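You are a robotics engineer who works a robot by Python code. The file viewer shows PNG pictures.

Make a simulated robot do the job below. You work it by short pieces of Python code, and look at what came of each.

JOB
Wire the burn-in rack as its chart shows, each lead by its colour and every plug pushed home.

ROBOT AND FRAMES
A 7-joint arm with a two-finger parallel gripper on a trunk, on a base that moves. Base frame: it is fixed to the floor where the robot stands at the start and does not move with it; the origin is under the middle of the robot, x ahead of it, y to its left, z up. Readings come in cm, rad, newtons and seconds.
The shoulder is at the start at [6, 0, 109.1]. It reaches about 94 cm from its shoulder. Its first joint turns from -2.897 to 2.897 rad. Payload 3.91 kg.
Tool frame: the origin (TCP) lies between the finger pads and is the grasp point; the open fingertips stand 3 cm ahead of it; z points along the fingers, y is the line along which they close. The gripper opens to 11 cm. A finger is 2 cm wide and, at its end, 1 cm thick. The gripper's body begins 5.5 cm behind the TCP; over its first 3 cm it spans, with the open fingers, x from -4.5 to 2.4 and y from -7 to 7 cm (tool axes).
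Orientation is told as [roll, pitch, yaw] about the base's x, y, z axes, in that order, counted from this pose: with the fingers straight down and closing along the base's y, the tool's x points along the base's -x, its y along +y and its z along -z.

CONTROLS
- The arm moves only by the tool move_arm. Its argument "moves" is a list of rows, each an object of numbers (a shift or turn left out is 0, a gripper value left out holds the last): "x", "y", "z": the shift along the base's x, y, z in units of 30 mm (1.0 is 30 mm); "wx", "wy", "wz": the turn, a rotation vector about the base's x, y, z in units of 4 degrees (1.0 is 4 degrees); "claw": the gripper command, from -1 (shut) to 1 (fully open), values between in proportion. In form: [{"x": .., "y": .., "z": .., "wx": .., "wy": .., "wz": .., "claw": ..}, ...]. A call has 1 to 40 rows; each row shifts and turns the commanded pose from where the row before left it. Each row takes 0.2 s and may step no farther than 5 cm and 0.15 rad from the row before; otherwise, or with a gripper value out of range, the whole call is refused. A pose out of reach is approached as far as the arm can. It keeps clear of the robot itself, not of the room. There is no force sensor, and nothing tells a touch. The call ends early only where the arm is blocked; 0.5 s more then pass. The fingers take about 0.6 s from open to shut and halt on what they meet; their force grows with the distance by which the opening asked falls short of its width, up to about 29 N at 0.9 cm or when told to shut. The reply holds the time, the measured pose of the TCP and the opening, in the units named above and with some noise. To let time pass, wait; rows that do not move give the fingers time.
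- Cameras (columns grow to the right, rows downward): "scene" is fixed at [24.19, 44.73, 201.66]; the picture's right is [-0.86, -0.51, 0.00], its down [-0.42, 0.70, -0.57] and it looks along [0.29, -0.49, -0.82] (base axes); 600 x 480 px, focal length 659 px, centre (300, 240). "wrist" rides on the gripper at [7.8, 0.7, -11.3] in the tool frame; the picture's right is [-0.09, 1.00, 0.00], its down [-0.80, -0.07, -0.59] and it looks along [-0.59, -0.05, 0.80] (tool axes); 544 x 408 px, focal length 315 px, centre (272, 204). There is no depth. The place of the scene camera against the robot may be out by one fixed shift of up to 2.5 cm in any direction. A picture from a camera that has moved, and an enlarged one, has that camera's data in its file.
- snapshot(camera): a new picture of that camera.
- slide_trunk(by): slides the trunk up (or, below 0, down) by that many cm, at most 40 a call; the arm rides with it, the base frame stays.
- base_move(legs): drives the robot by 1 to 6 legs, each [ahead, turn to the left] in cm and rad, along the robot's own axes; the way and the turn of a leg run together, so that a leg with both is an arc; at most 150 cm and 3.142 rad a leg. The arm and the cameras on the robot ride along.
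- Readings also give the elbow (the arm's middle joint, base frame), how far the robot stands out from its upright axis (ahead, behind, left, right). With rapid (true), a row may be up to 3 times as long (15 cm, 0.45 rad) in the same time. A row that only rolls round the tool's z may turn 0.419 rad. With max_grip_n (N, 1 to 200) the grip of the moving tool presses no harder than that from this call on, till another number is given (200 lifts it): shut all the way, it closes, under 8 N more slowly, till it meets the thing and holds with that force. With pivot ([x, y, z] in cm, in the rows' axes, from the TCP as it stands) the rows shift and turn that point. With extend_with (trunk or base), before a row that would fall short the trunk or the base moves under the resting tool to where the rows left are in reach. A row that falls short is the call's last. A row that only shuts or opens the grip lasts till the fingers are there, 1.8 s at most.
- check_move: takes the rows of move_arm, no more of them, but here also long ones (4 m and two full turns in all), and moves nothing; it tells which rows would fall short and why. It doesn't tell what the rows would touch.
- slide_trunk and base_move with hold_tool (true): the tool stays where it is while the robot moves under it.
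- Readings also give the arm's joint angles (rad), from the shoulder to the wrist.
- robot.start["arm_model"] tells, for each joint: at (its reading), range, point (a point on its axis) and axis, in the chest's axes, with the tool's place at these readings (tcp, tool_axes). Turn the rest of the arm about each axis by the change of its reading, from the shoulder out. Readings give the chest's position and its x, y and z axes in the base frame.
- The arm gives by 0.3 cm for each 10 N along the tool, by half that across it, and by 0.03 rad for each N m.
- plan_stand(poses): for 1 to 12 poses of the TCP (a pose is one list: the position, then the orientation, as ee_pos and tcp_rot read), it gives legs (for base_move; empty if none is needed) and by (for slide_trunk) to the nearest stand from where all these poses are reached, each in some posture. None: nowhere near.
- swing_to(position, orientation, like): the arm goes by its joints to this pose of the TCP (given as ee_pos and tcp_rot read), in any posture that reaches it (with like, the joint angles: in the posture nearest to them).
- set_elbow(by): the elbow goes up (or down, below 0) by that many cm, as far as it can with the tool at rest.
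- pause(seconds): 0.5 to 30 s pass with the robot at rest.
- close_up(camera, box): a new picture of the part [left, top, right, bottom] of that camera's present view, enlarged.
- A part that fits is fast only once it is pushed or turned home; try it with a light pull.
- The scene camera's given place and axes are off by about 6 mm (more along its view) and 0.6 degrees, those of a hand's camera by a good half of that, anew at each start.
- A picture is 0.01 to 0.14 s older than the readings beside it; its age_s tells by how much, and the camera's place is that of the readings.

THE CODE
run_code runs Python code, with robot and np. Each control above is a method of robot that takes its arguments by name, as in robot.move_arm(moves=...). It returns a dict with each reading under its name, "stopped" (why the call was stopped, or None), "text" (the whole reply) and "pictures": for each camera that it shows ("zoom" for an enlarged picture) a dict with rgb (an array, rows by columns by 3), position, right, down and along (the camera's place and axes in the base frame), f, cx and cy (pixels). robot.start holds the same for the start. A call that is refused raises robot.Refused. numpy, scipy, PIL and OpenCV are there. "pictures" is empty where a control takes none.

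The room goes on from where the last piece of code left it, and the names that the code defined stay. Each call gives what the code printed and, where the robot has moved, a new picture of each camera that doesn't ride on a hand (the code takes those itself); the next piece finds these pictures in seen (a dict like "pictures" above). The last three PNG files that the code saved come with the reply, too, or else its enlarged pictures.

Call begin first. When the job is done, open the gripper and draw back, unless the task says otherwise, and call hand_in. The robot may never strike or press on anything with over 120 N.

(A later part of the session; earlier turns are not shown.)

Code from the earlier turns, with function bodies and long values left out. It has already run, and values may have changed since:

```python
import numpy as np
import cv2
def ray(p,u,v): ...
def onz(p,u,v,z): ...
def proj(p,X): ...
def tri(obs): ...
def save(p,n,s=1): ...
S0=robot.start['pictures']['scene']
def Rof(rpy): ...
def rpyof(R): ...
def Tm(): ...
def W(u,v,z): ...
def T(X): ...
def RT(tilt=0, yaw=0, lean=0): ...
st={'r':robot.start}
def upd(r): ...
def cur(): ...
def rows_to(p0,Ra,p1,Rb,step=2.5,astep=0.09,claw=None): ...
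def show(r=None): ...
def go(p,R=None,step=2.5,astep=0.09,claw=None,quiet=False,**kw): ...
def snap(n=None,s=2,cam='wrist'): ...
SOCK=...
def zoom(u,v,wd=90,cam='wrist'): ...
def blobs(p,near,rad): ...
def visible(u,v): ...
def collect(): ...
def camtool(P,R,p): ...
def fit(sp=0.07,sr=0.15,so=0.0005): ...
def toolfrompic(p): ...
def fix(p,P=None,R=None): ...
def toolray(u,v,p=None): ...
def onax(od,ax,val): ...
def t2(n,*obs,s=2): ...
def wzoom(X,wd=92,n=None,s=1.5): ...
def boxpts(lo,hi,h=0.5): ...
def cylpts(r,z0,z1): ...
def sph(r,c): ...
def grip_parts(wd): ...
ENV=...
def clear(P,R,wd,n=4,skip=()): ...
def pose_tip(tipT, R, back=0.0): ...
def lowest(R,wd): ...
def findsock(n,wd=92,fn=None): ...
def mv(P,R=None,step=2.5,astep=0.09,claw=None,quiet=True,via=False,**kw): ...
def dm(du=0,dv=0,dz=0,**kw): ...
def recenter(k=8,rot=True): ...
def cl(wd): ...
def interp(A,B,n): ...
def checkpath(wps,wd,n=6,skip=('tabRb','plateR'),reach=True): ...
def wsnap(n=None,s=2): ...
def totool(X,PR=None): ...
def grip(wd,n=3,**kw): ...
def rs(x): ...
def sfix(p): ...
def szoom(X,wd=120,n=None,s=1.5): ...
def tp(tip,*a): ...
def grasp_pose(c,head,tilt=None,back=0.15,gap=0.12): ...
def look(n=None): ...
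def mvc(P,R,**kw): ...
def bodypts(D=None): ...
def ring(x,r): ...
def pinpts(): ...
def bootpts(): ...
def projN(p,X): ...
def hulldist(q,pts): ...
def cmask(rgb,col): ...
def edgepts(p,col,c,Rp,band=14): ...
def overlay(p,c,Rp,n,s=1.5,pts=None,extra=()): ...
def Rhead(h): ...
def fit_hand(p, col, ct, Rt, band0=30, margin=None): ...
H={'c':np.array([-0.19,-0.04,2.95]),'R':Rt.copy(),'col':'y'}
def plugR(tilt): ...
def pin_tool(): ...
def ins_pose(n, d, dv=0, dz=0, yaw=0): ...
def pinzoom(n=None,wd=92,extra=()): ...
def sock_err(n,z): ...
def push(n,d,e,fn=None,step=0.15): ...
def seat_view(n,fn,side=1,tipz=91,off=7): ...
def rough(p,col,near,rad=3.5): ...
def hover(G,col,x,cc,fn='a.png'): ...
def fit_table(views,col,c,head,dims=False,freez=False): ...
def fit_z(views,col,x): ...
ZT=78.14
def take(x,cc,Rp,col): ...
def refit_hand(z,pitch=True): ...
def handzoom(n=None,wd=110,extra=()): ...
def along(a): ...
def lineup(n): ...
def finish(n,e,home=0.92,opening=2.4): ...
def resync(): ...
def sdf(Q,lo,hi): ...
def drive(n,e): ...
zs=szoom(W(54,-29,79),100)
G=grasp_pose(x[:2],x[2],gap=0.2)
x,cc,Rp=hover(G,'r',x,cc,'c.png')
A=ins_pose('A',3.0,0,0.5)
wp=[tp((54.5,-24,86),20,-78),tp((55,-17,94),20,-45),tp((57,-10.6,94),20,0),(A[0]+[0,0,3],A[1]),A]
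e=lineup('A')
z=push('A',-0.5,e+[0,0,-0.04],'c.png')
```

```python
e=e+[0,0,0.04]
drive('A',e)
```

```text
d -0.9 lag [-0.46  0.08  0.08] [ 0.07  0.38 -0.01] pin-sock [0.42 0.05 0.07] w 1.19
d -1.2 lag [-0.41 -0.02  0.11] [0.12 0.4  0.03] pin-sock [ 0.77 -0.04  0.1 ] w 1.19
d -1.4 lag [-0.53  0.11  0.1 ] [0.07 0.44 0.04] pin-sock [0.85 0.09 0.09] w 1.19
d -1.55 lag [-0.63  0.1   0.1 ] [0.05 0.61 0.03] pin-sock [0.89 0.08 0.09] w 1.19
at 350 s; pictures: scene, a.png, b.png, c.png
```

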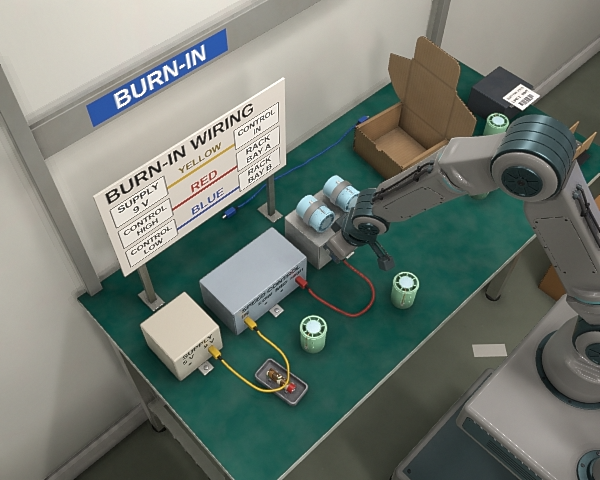

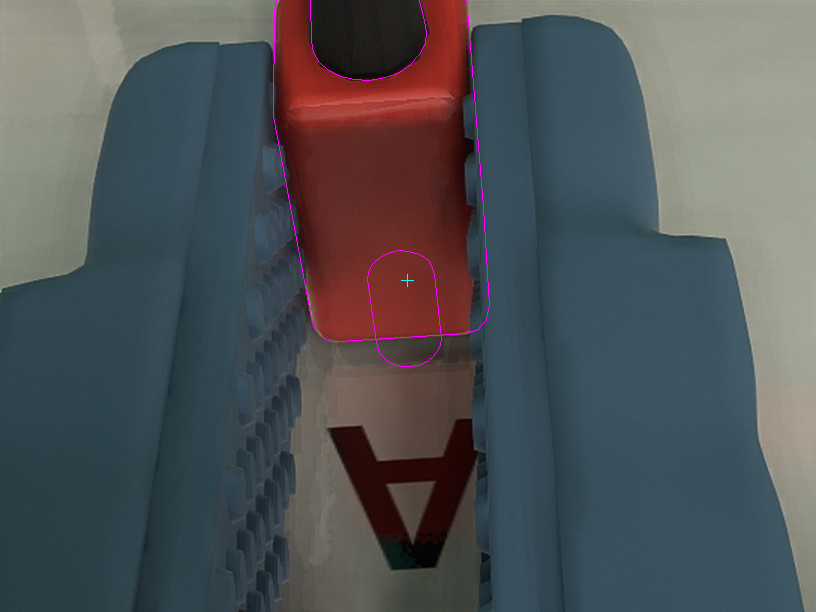

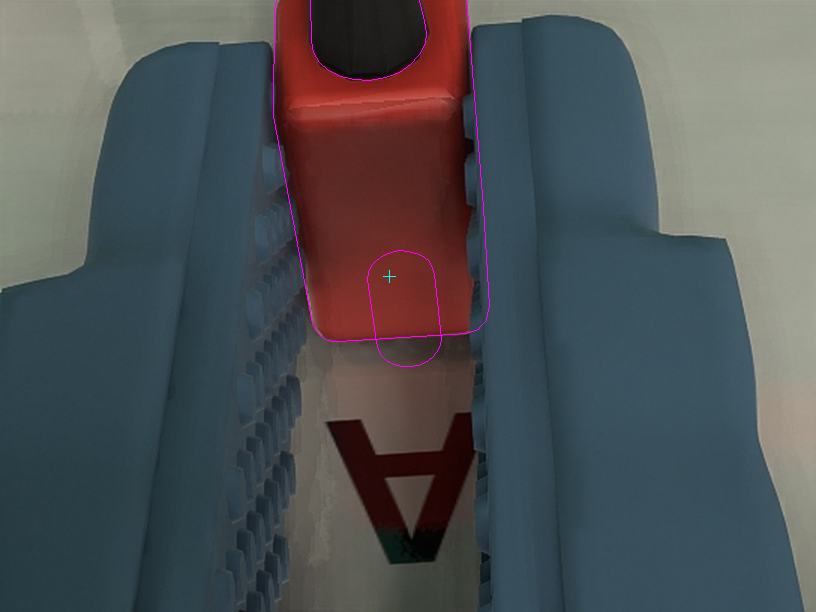

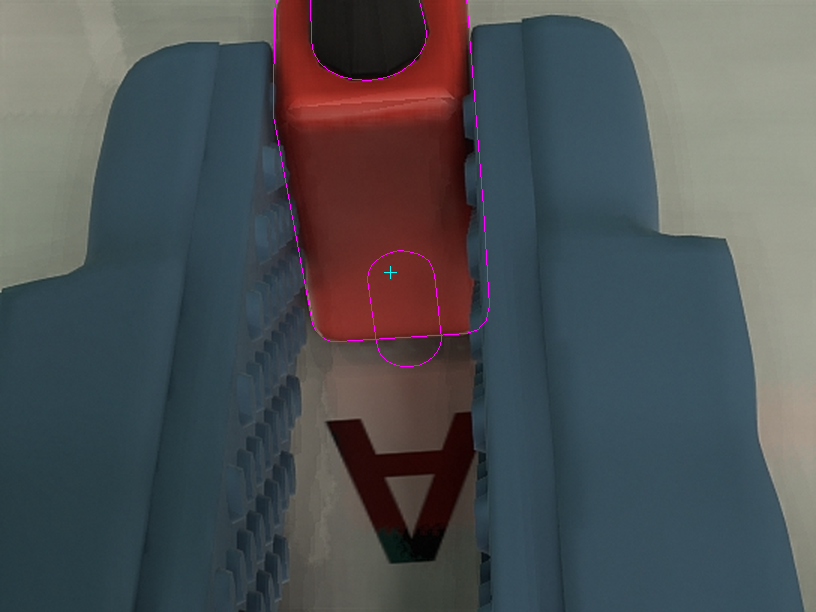

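```python
finish('A',e,home=0.88)
v=T(SOCK['A'])[1];ENV['pA']=([58,v-0.7,81],[63.8,v+0.7,82.8])
mv(*tp((56,-24,102),5,0),claw=cl(4))
r=upd(robot.slide_trunk(by=6));r=upd(robot.base_move(legs=[[8,0]]));b=r['robot x, y, heading'];print(r['stopped'],T([b[0],b[1],0]));resync()
mv(*tp((76,-29,100),10,-20));
mv(*tp((83,-28,94),20,-45),quiet=False)
b1=look('a.png');bz1=wzoom(W(88,-30,78.4),200,'b.png')
zs=szoom(W(88,-30,78.4),150,'c.png')
```

```text
d -0.88 lag [ 0.02  0.12 -0.02] [0.26 0.   0.06] pin-sock [0.9  0.11 0.08] w 1.19
d -0.6799999999999999 lag [ 0.18  0.08 -0.02] [ 0.12 -0.27 -0.07] pin-sock [0.88 0.06 0.09] w 1.19
d -1.38 lag [-0.47  0.13  0.1 ] [ 0.14  0.5  -0.01] pin-sock [0.88 0.11 0.11] w 1.19
d -0.93 lag [-0.02  0.1   0.07] [ 0.11  0.04 -0.11] pin-sock [0.91 0.08 0.17] w 1.19
grip 1.6 None [0.02 0.04 0.16]
grip 2.4 None [-0.18 -0.08  0.07]
None [ 13.25 -24.1    0.  ]
t 363.8 T [ 63.7  -23.8  111.09] rpy [-0.06 -5.44  0.11] w 4.03 stop None q [0.024, 0.152, 0.003, 1.887, 0.0, 1.011, -0.003] elb [ 29.05 -23.68 143.81]
tcp [ 82.27 -27.27  96.82] err [-0.1   0.   -0.05  0.24  0.09  0.34] w 4.03 q [-0.208, 0.721, -0.309, 1.497, -0.066, 0.702, 0.845] elb [ 47.04 -18.84 133.15]
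look n 1 this [-0.1   0.05 -0.06] mean [-0.1   0.05 -0.06] [0.2  0.06 0.35]
at 367 s; pictures: scene, a.png, b.png, c.png
```

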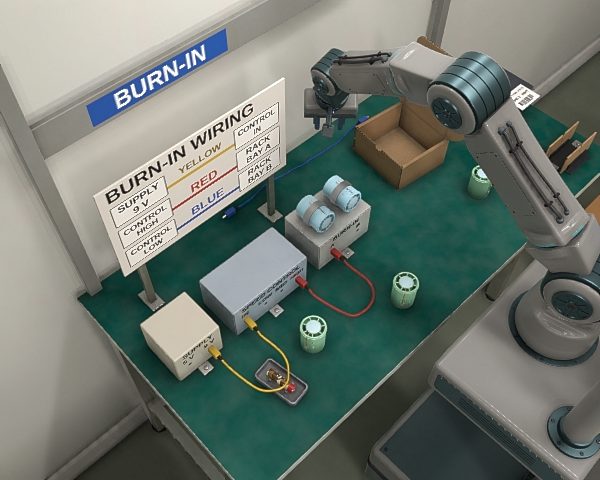

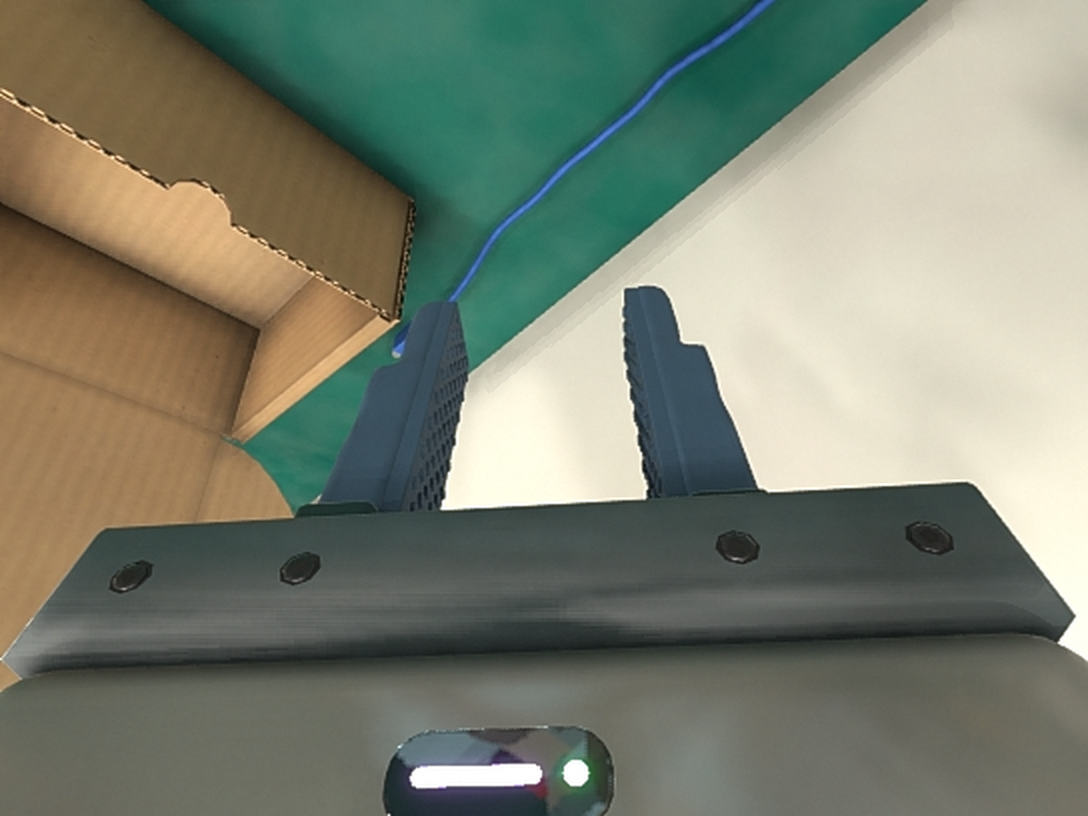

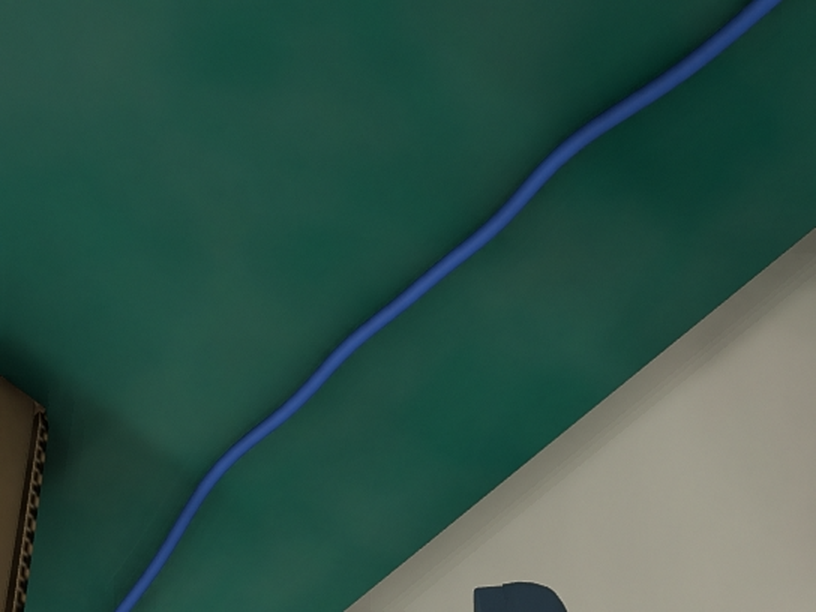

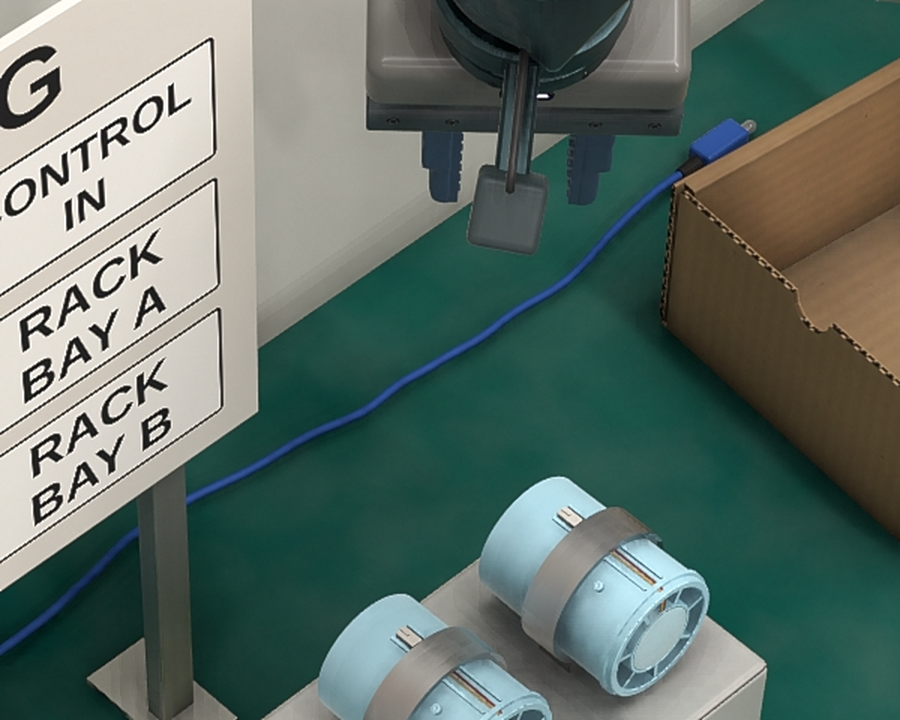

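```python
cb=np.array([T(onz(bz1,u/1.5,v/1.5,ZT+.18)) for u,v in ((212,480),(285,412),(345,350),(420,289),(495,228),(560,157),(680,72))]);print(cb)
print([T(onz(zs,u/1.5,v/1.5,ZT+.18)) for u,v in ((575,275),(500,324),(405,381),(365,410),(300,440))])
print('wall',[T(onz(bz1,u/1.5,v/1.5,ZT)) for u,v in ((345,610),(600,405),(815,229))],'carton',T(onz(b1,415/2,203/2,ZT)))
ENV['wall']=([93.7,-120,0],[100,60,200]);ENV['carton']=([66,-53,70],[84.2,-37,87.5])
res=[]
for yaw in (-45,-55,-65,-75):
  for tilt in (5,10,15,20):
    for v in (-29,-31,-33):
     R=RT(tilt,yaw);zt=ZT-lowest(R,3.0)
     P=pose_tip((88.3,v,zt),R)
     res.append((clear(P,R,3.0,2),yaw,tilt,v))
for a in res:
    if a[3]==-31: print(a)
```

```text
[[ 88.   -37.41  78.32]
 [ 88.1  -34.54  78.32]
 [ 88.07 -32.26  78.32]
 [ 88.32 -29.99  78.32]
 [ 88.55 -27.9   78.32]
 [ 88.44 -25.96  78.32]
 [ 88.96 -23.34  78.32]]
[array([ 87.84, -37.38,  78.32]), array([ 88.02, -33.1 ,  78.32]), array([ 88.45, -27.98,  78.32]), array([ 88.43, -25.67,  78.32]), array([ 89.07, -22.61,  78.32])]
wall [array([ 94.07, -38.99,  78.14]), array([ 94.14, -29.48,  78.14]), array([ 94.11, -23.46,  78.14])] carton [ 83.66 -38.46  78.14]
([(0.35, 'body', 'wall'), (1.36, 'wrist', 'wall')], -45, 5, -31)
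([(0.9, 'body', 'wall'), (1.78, 'body', 'carton')], -45, 10, -31)
([(1.45, 'body', 'wall'), (2.09, 'body', 'carton')], -45, 15, -31)
([(2.0, 'body', 'wall'), (2.6, 'body', 'carton')], -45, 20, -31)
([(-0.02, 'body', 'wall'), (1.11, 'wrist', 'wall')], -55, 5, -31)
([(0.42, 'body', 'wall'), (2.12, 'body', 'carton')], -55, 10, -31)
([(0.87, 'body', 'wall'), (2.75, 'body', 'carton')], -55, 15, -31)
([(1.32, 'body', 'wall'), (2.81, 'fing', 'wall')], -55, 20, -31)
([(-0.23, 'body', 'wall'), (0.81, 'wrist', 'wall')], -65, 5, -31)
([(0.1, 'body', 'wall'), (1.65, 'wrist', 'wall')], -65, 10, -31)
([(0.43, 'body', 'wall'), (2.48, 'wrist', 'wall')], -65, 15, -31)
([(0.76, 'body', 'wall'), (2.74, 'fing', 'wall')], -65, 20, -31)
([(-0.27, 'body', 'wall'), (0.45, 'wrist', 'wall')], -75, 5, -31)
([(-0.07, 'body', 'wall'), (0.99, 'wrist', 'wall')], -75, 10, -31)
([(0.14, 'body', 'wall'), (1.51, 'wrist', 'wall')], -75, 15, -31)
([(0.34, 'body', 'wall'), (2.01, 'wrist', 'wall')], -75, 20, -31)
at 367 s; pictures: none, as the robot has not moved
```

```python
RB=RT(15,-52);hd=np.radians(-52)
def bpose(gap): return pose_tip((88.2+0.45*np.cos(hd),-31+0.45*np.sin(hd),ZT+gap-lowest(RB,3.4)),RB),RB
checkpath([bpose(6),bpose(0)],3.4)
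mv(*bpose(6),claw=cl(3.4),step=1.5);look()
mvc(*bpose(2),step=1);look()
mvc(*bpose(0.6),step=0.6);look()
mvc(*bpose(0.2),step=0.3,quiet=False);look('a.png')
z=wzoom(W(88.2,-31,78.3),140,'b.png');zs=szoom(W(88.2,-31,82),100,'c.png')
```

```text
[ 88.   -30.74  87.3 ] [(0.85, 'body', 'wall'), (2.5, 'fing', 'wall'), (4.42, 'wrist', 'chart')]
[ 88.   -30.74  81.3 ] [(0.85, 'body', 'wall'), (2.18, 'body', 'carton'), (2.5, 'fing', 'wall')]
every row is in reach
look n 1 this [-0.11  0.   -0.06] mean [-0.11  0.   -0.06] [ 0.25 -0.09 -0.07]
look n 2 this [ 0.03  0.03 -0.01] mean [-0.04  0.01 -0.04] [ 0.17  0.02 -0.03]
look n 2 this [-0.06 -0.05 -0.06] mean [-0.01 -0.01 -0.03] [0.04 0.23 0.03]
tcp [ 88.01 -30.73  81.53] err [-0.14 -0.03  0.08  0.26  0.12  0.11] w 3.38 q [-0.068, 1.126, -0.253, 1.14, 0.04, 0.724, 0.876] elb [ 54.9  -21.62 120.17]
look n 3 this [-0.12  0.01 -0.  ] mean [-0.05 -0.   -0.02] [0.09 0.2  0.03]
at 372 s; pictures: scene, a.png, b.png, c.png
```

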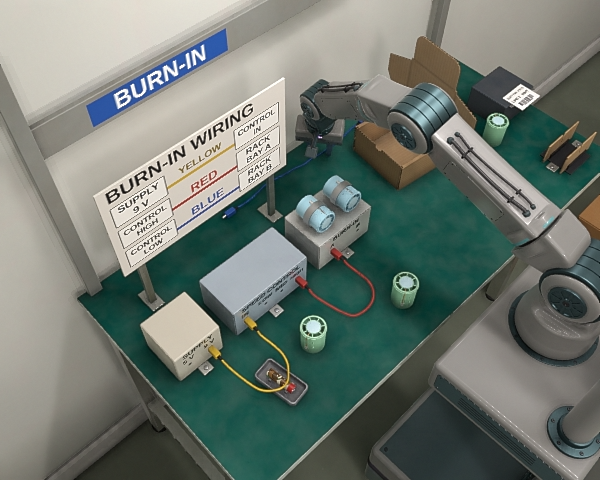

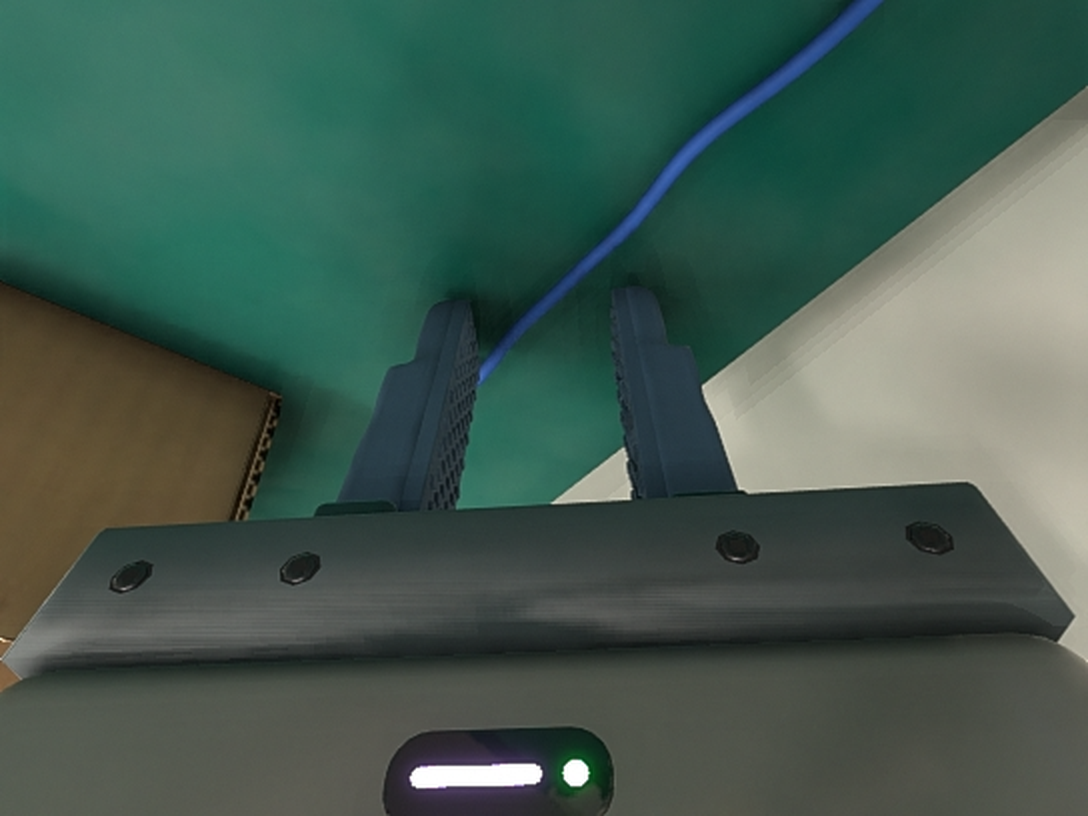

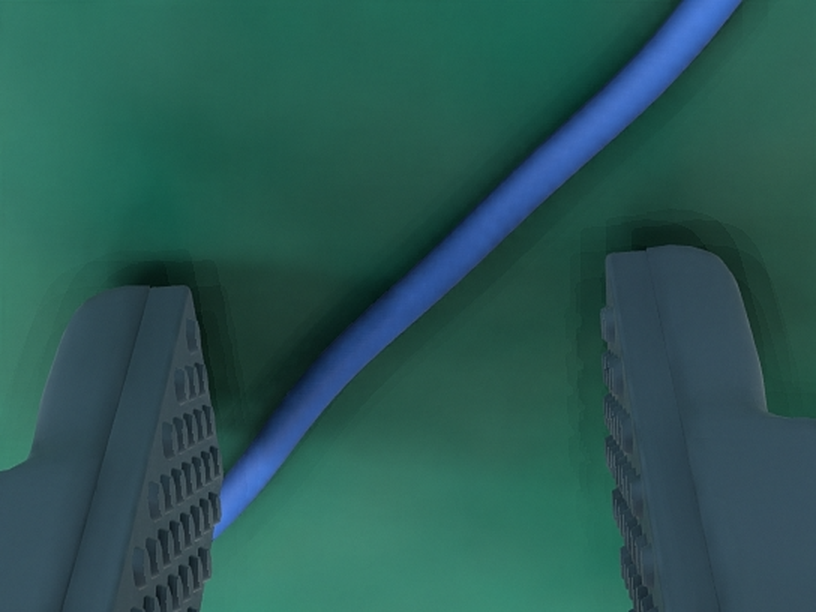

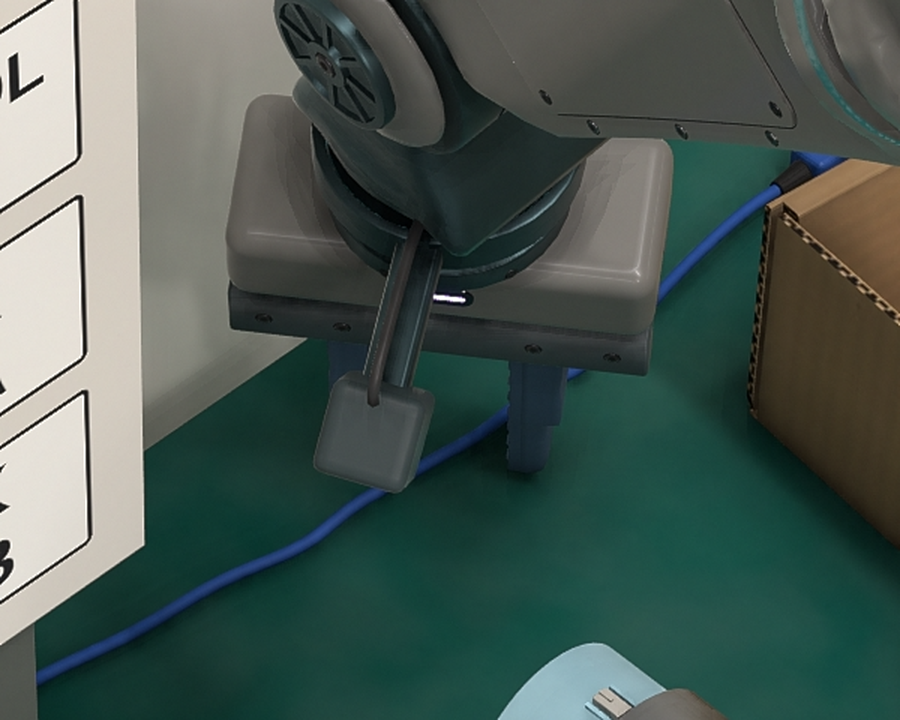

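```python
def bpose(gap): return pose_tip((88.2+0.25*np.cos(hd),-31+0.25*np.sin(hd),ZT+gap-lowest(RB,3.4)),RB),RB
off0=st['off']
for g in (0.05,-0.1,-0.25):
    P,R=bpose(g);mvc(P,R,step=0.15);p=snap();P1,_=toolfrompic(p);print(g,T((P1+cur()[0])/2-P))
grip(2.2,1);grip(1.2,1);grip(0.5,1);grip(0,3)
look('a.png');z=wzoom(W(88.2,-31,78.3),140,'b.png')
```

```text
0.05 [0.03 0.08 0.07]
-0.1 [ 0.   -0.01 -0.  ]
-0.25 [-0.11 -0.01  0.15]
grip 2.23 None [-0.14 -0.    0.16]
grip 1.2 None [-0.17 -0.    0.16]
grip 0.44 None [-0.18 -0.01  0.16]
grip 0.17 None [-0.15  0.05  0.16]
look n 4 this [-0.1   0.09  0.11] mean [-0.06  0.02  0.01] [0.05 0.2  0.02]
at 377 s; pictures: scene, a.png, b.png
```

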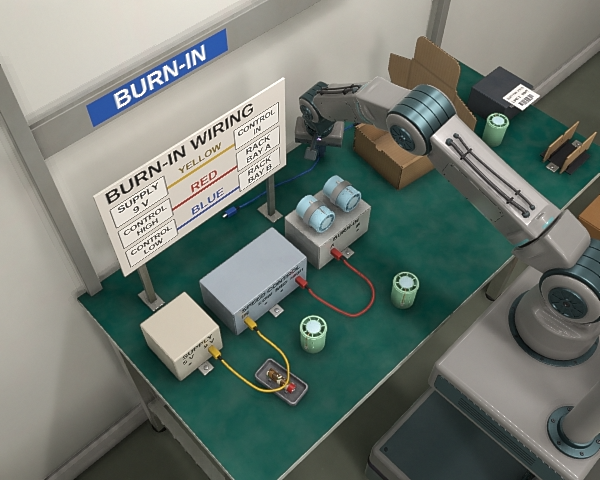

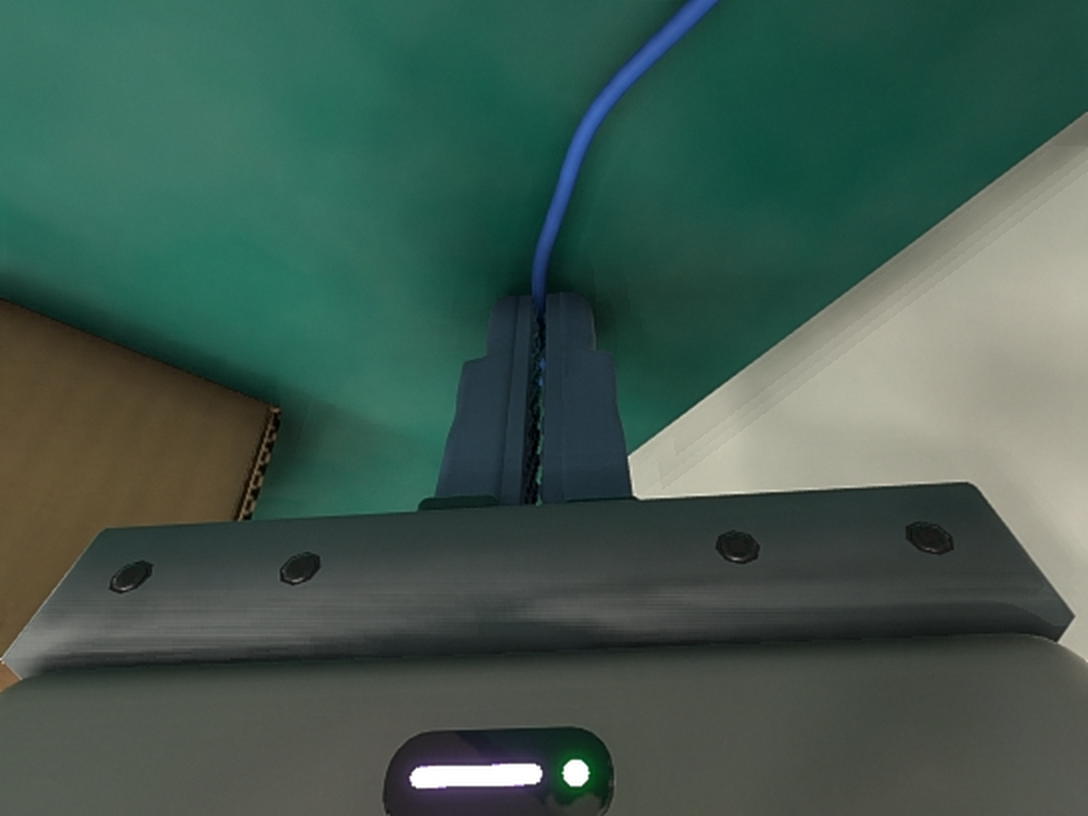

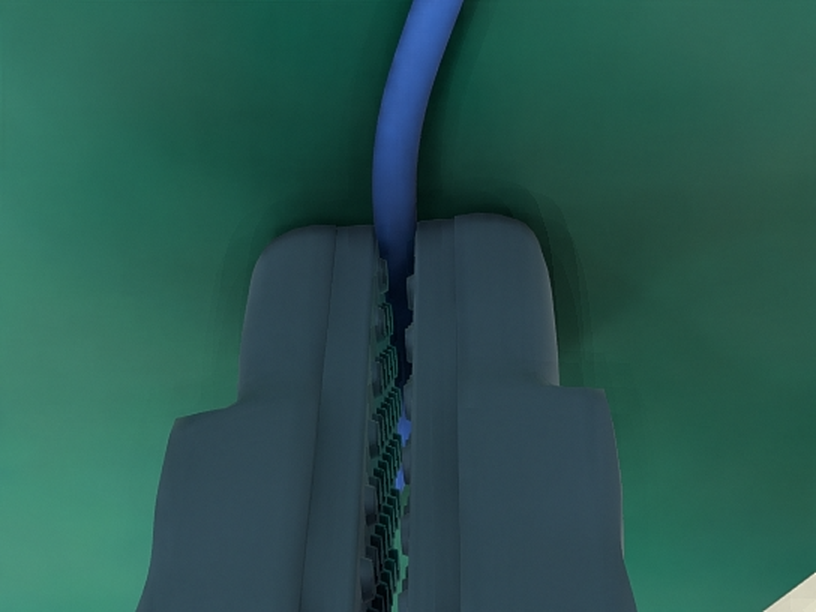

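```python
dm(-0.1,0,3,step=0.5);print(st['r']['gripper_width'])
wp=[tp((87.5,-31,90),15,-55),tp((86.5,-30,100),12,-65),tp((86,-31,107),8,-75)]
checkpath(wp,0.2)
mv(*wp[0],step=0.8,astep=0.05);zs=szoom(W(88,-28,84),200,'a.png');print(st['r']['gripper_width'])
for B in wp[1:]: mv(*B,step=0.8,astep=0.05,quiet=False)
zs=szoom(W(88,-26,90),220,'b.png')
```

```text
0.19
[ 87.05 -30.36  92.9 ] [(1.15, 'body', 'wall'), (3.05, 'block', 'wall')]
[ 86.24 -29.43 102.93] [(1.71, 'body', 'wall'), (3.01, 'cam', 'chart'), (3.87, 'block', 'wall')]
[ 85.89 -30.6  109.97] [(2.03, 'body', 'wall'), (3.08, 'wrist', 'wall'), (3.29, 'cam', 'chart')]
every row is in reach
0.16
tcp [ 86.24 -29.43 102.93] err [-0.06  0.06  0.03 -0.1   0.01  0.12] w 0.19 q [-0.115, 0.846, -0.328, 1.045, 0.066, 1.173, 1.035] elb [ 50.06 -20.87 129.49]
tcp [ 85.89 -30.6  109.97] err [-0.04 -0.01  0.04 -0.15  0.02  0.15] w 0.2 q [-0.056, 0.853, -0.34, 0.822, 0.126, 1.442, 1.15] elb [ 50.46 -22.5  129.5 ]
at 388 s; pictures: scene, a.png, b.png
```

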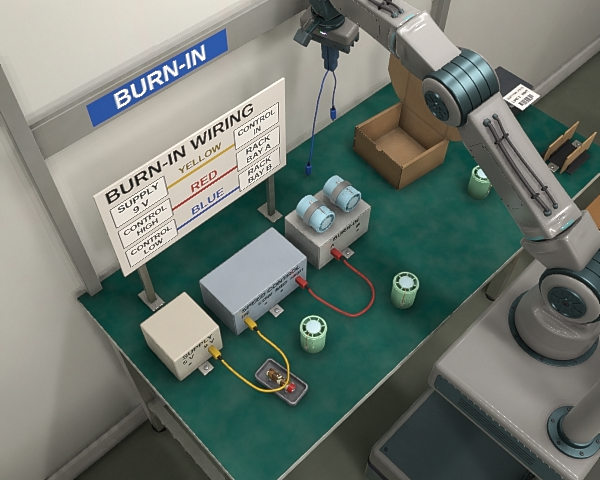

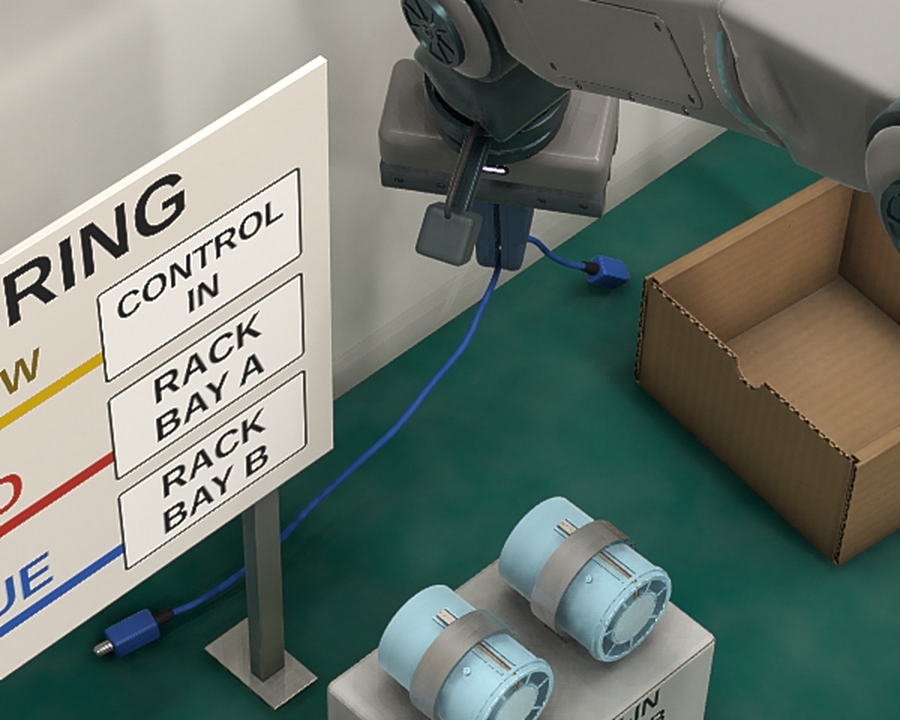

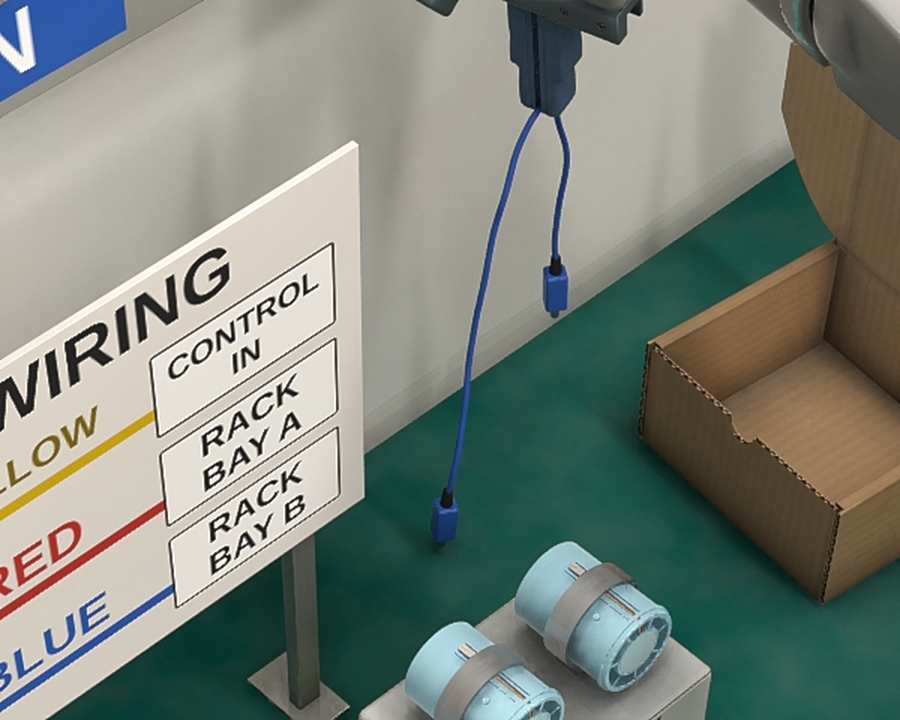

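```python
mv(*tp((84,-32,111),5,-72),step=0.6,astep=0.05);upd(robot.pause(seconds=1))
mv(*tp((73,-33,119),0,-67),step=1.0,astep=0.05,quiet=False)
r=upd(robot.base_move(legs=[[-10,0]]));r=upd(robot.slide_trunk(by=-5));b=r['robot x, y, heading'];print(r['stopped'],T([b[0],b[1],0]));upd(robot.pause(seconds=2));resync()
b2=look('a.png');zs=szoom(W(62,-31,96),200,'b.png')
print('fan3',T(onz(sfix(S0),483.5,174,84.9)))
```

```text
tcp [ 73. -33. 122.] err [-0.14  0.03 -0.13 -0.29 -0.06  0.01] w 0.18 q [-0.009, 0.438, -0.309, 1.18, 0.124, 1.539, 0.913] elb [ 38.95 -24.16 139.93]
None [  3.33 -24.38   0.  ]
t 401.3 T [ 63.01 -33.3  116.95] rpy [  0.29  -0.11 -67.22] w 0.18 stop None q [-0.005, 0.438, -0.309, 1.182, 0.131, 1.538, 0.911] elb [ 29.01 -25.14 134.73]
look n 1 this [0. 0. 0.] mean [0. 0. 0.] [0.01 0.06 0.06]
fan3 [ 53.57 -49.78  84.9 ]
at 401 s; pictures: scene, a.png, b.png
```

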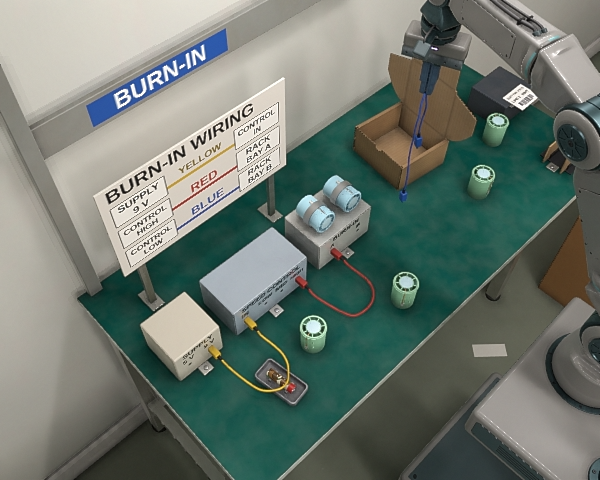

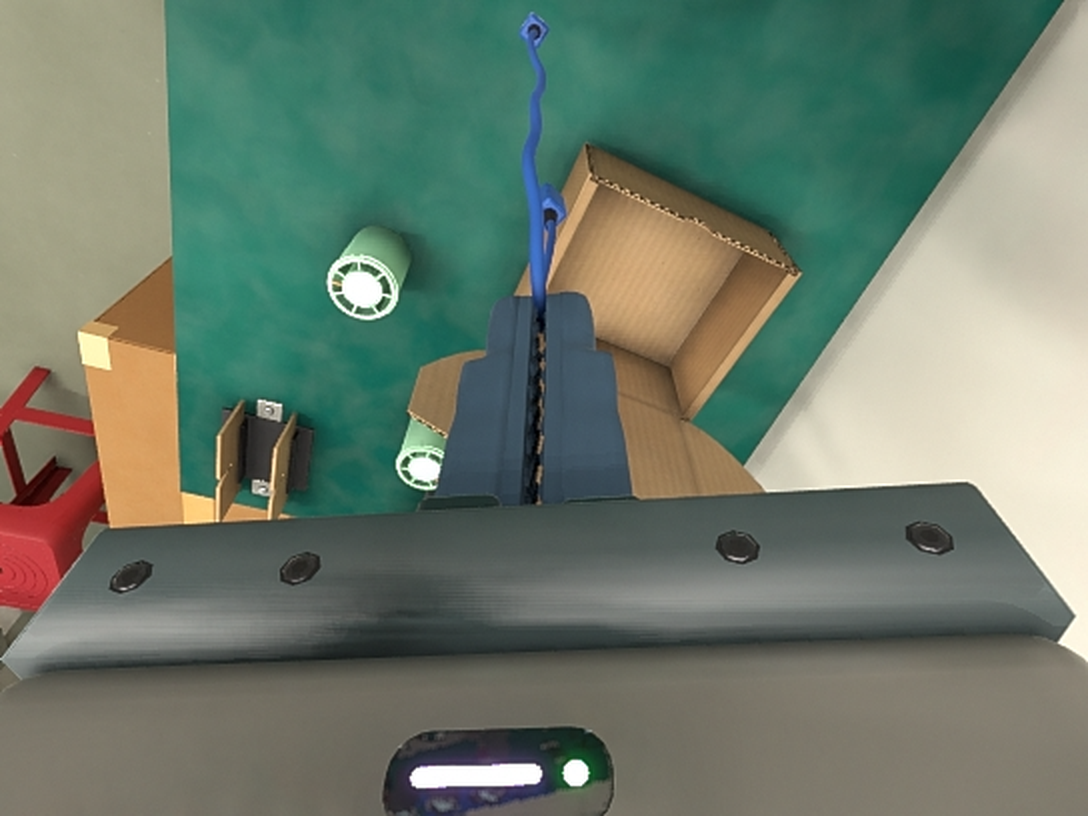

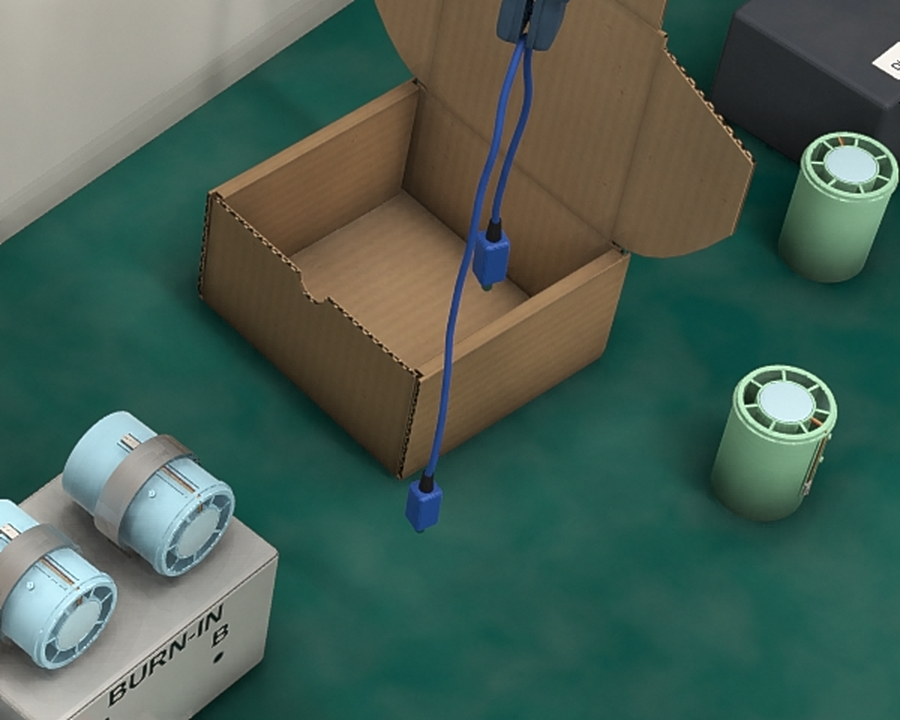

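```python
XA,e_=tri([(zs,427/1.5,487/1.5),(b2,534/2,32/2)]);XB,e2=tri([(zs,494/1.5,234/1.5),(b2,552/2,213/2)]);print(T(XA),e_,T(XB),e2)
ENV['fan3']=(np.array([53.6,-49.8,85.1]),2.7)
tip=T(st['cmd'][0]+3*st['cmd'][1][:,2]);oA=T(XA)-tip;oB=T(XB)-tip;print(tip,oA,oB)
zA=ZT+3.8-oA[2];zB=ZT+3.8-oB[2];print(zA,zB)
```

```text
[ 61.09 -29.78  88.34] [array([-0.6, -0.2]), array([-0.5,  0.2])] [ 63.78 -35.11 100.07] [array([-1.5, -0.1]), array([-1.2,  0.5])]
[ 63.06 -33.27 113.95] [ -1.96   3.49 -25.62] [  0.73  -1.85 -13.89]
107.55574551954953 95.82550419839313
at 401 s; pictures: none, as the robot has not moved
```

```python
wp=[tp((63,-31.5,107.9),0,-67),tp((58,-33.3,103.5),0,-67),tp((53,-35.3,96.2),0,-67),tp((48.5,-37,92),0,-67),tp((44,-38.7,85),0,-67),tp((42,-39.5,80),0,-67)]
checkpath(wp,0.2,n=3)
for B in wp[:4]: mv(*B,step=0.7)
show();zs=szoom(W(54,-33,82),160,'a.png')
for B in wp[4:]: mv(*B,step=0.7)
show();zs=szoom(W(52,-33,80),160,'b.png')
```

```text
[ 63.  -31.5 110.9] [(17.71, 'fing', 'fanB'), (18.06, 'fing', 'lid'), (20.92, 'body', 'chart')]
[ 58.  -33.3 106.5] [(15.16, 'block', 'lid'), (15.43, 'body', 'lid'), (16.48, 'fing', 'lid')]
[ 53.  -35.3  99.2] [(11.08, 'block', 'lid'), (13.08, 'body', 'lid')]
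[ 48.5 -37.   95. ] [(11.02, 'block', 'lid'), (12.21, 'fing', 'fan3'), (12.68, 'flange', 'lid')]
[ 44.  -38.7  88. ] [(10.57, 'fing', 'fan3'), (11.5, 'block', 'lid'), (11.63, 'block', 'fan3')]
[ 42.  -39.5  83. ] [(9.02, 'block', 'fan3'), (9.55, 'body', 'fan3'), (10.86, 'fing', 'fan3')]
every row is in reach
t 412.4 T [ 48.27 -37.11  94.99] rpy [  0.29  -0.11 -67.22] w 0.16 stop None q [0.049, 0.276, -0.333, 2.094, 0.129, 0.785, 0.728] elb [ 23.27 -25.66 137.51]
t 417.6 T [ 41.85 -39.68  83.14] rpy [  0.29   0.   -67.22] w 0.17 stop None q [0.253, 0.45, -0.243, 2.328, 0.284, 0.386, 0.454] elb [ 28.47 -29.96 134.7 ]
at 418 s; pictures: scene, a.png, b.png
```

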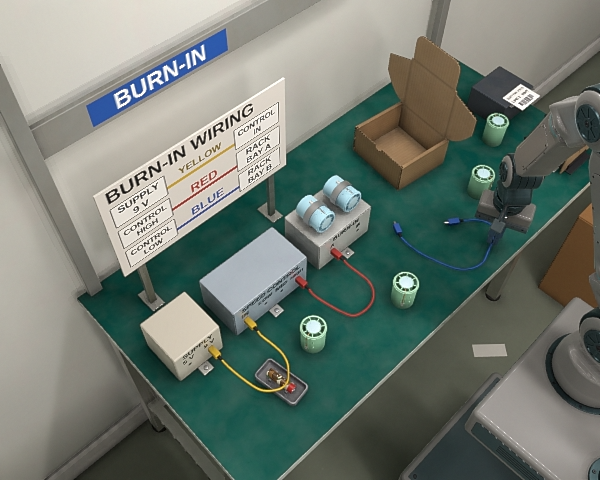

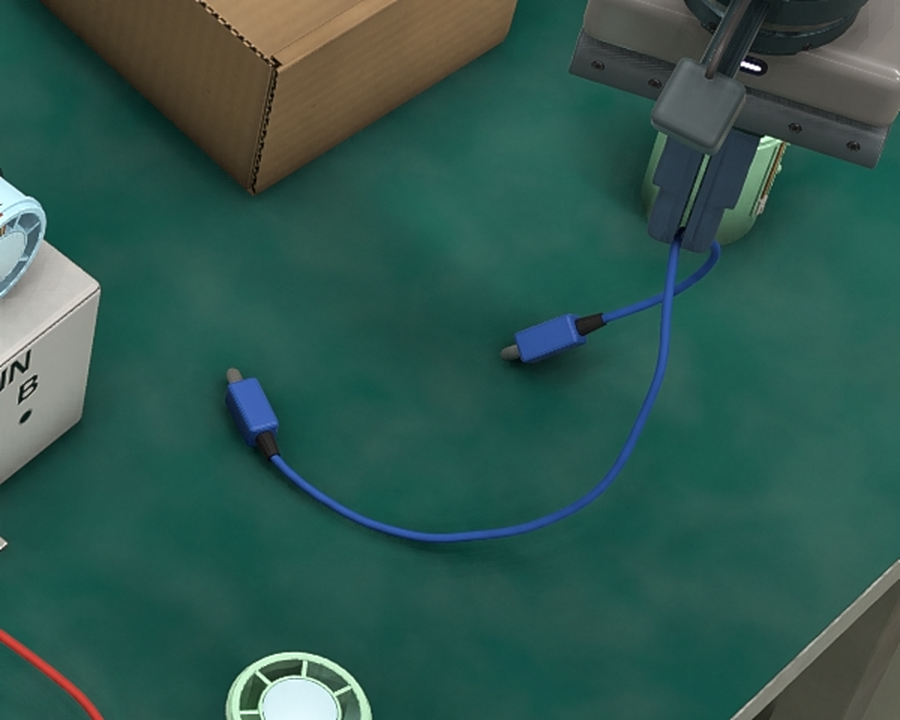

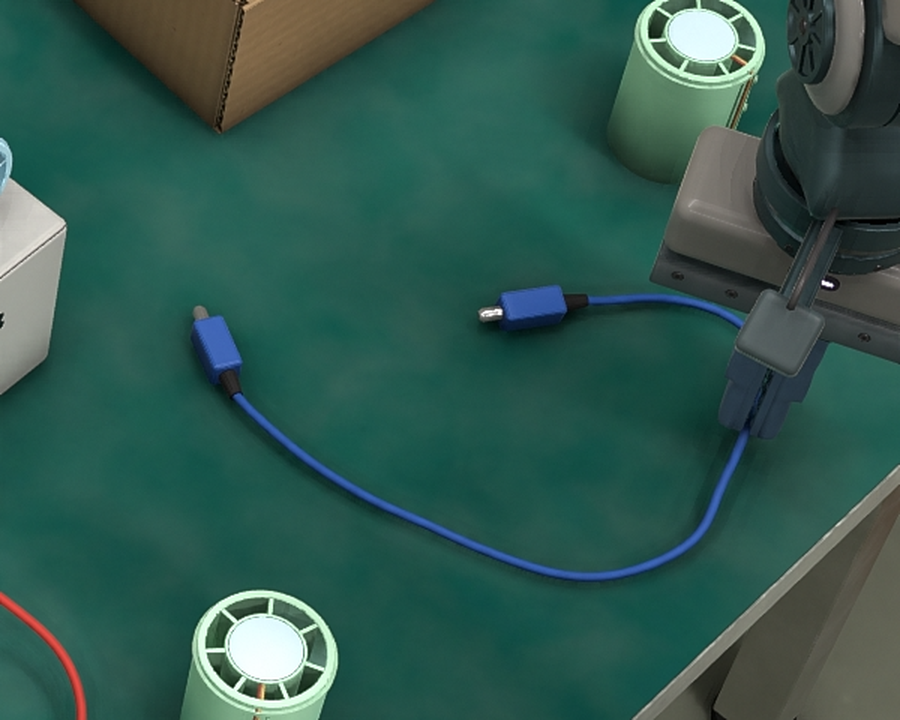

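```python
mv(*tp((42.2,-39.5,78.8),0,-67),step=0.5)
grip(0.8,2);grip(2.2,2);dm(0,0,4,step=1);dm(3,0,12,step=2)
mv(*tp((50,-36,104),10,-40),claw=cl(3.2))
zw=szoom(W(52,-33,80),160,'b.png')
zs=szoom(W(59,-27.5,79),100)
c,h=rough(zs,'b',W(59,-27.5,79));print(c,h)
x,(cc,Rp,D),E=fit_table([zs],'b',c,h);overlay(zs,cc,Rp,'a.png',pts=E[0])
G=grasp_pose(x[:2],x[2],gap=0.2)
checkpath([(G[0]+[0,0,14],G[1]),(G[0]+[0,0,5],G[1]),G],3.2)
```

```text
grip 0.91 None [-0.27 -0.02  0.03]
grip 2.2 None [-0.27 -0.01  0.03]
[ 59.52 -27.56] -26.431386056451995
fit [59.091, -27.319, -28.738] medres 1.41 mean -1.21 [153]
[ 58.06 -26.75  95.5 ] [(6.52, 'fing', 'fanB'), (7.13, 'fing', 'rack'), (14.74, 'fing', 'lid')]
[ 58.06 -26.75  86.5 ] [(3.95, 'fing', 'rack'), (5.07, 'body', 'fanB'), (6.52, 'fing', 'fanB')]
[ 58.06 -26.75  81.5 ] [(2.83, 'body', 'rack'), (3.86, 'cam', 'fan2'), (3.95, 'fing', 'rack')]
every row is in reach
at 425 s; pictures: scene, b.png, a.png
```

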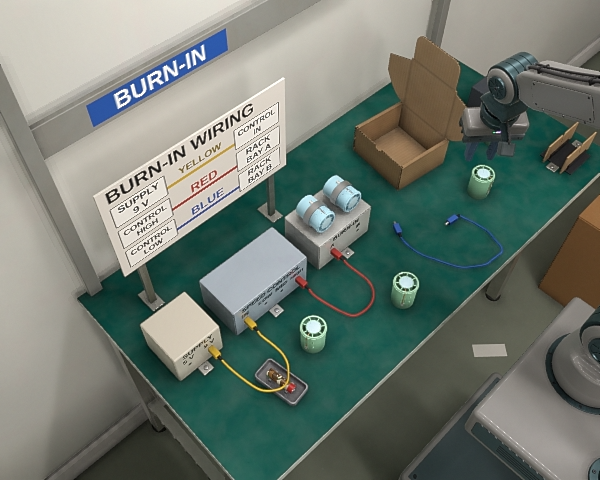

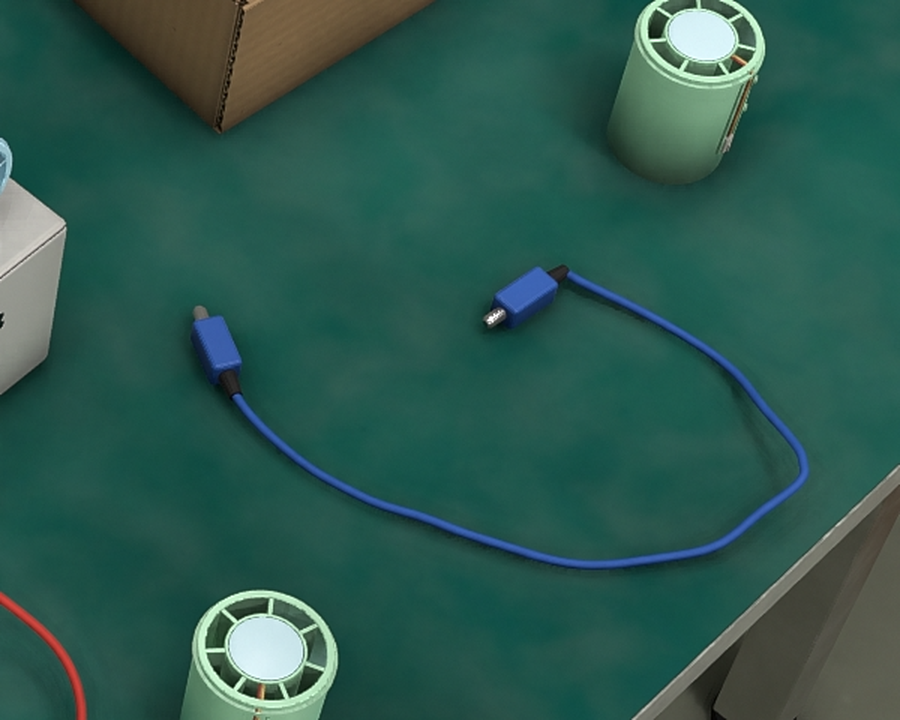

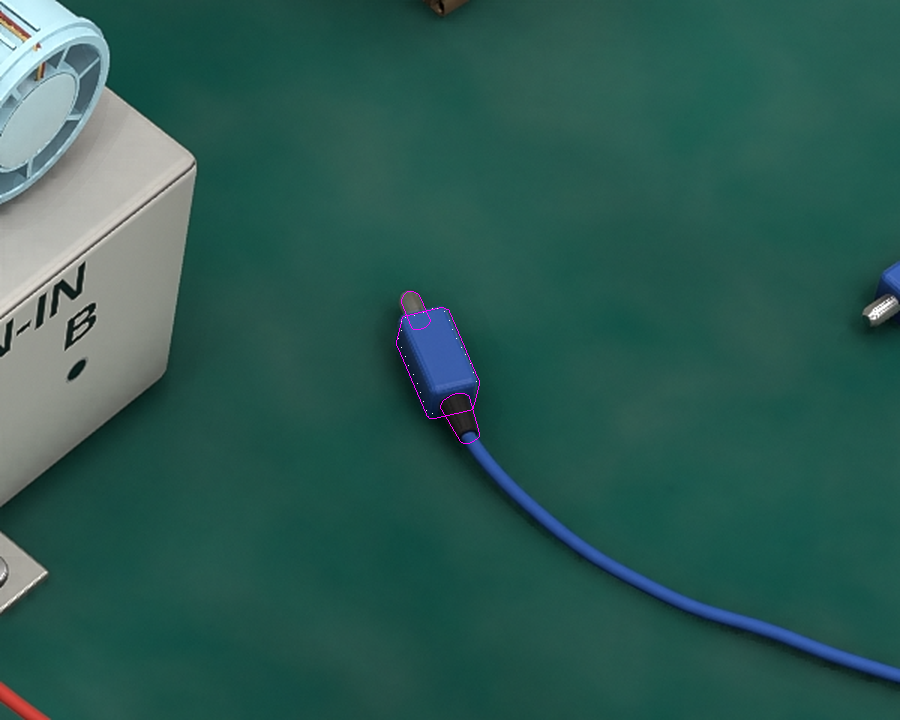

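```python
_cm=cmask
def cmask(rgb,col):
    if col!='b': return _cm(rgb,col)
    h=cv2.cvtColor(cv2.GaussianBlur(rgb,(0,0),0.7),cv2.COLOR_RGB2HSV).astype(int);H_,S,V=h[...,0],h[...,1],h[...,2]
    return (H_>104)&(H_<124)&(S>125)&(V>25)
mv(G[0]+[0,0,14],G[1],quiet=False)
x,cc,Rp=hover(G,'b',x,cc,'a.png')
fit_z([wzoom(cc,110),zs],'b',x)
```

```text
tcp [ 58.06 -26.75  95.5 ] err [-0.06 -0.09  0.05 -0.1   0.26 -0.05] w 3.19 q [-0.178, 0.314, -0.209, 2.054, -0.227, 0.489, 0.695] elb [ 24.41 -21.57 136.98]
look n 1 this [-0.26 -0.07  0.05] mean [-0.26 -0.07  0.05] [-0.15  0.2  -0.04]
look n 2 this [-0.22 -0.06 -0.09] mean [-0.24 -0.07 -0.02] [-0.19  0.32 -0.08]
tcp [ 58.3  -26.69  83.42] err [-0.17 -0.    0.    0.09  0.16 -0.17] w 3.19 q [-0.201, 0.571, -0.244, 2.115, -0.234, 0.169, 0.761] elb [ 32.6  -20.07 131.89]
look n 3 this [-0.13 -0.01 -0.02] mean [-0.2  -0.05 -0.02] [-0.11  0.27 -0.13]
fit [58.996, -27.37, -29.612] medres 1.29 mean -1.49 [573]
fitz [59.282, -27.557, -28.794, -0.316, 1.001] 0.48
at 430 s; pictures: scene, b.png, a.png
```

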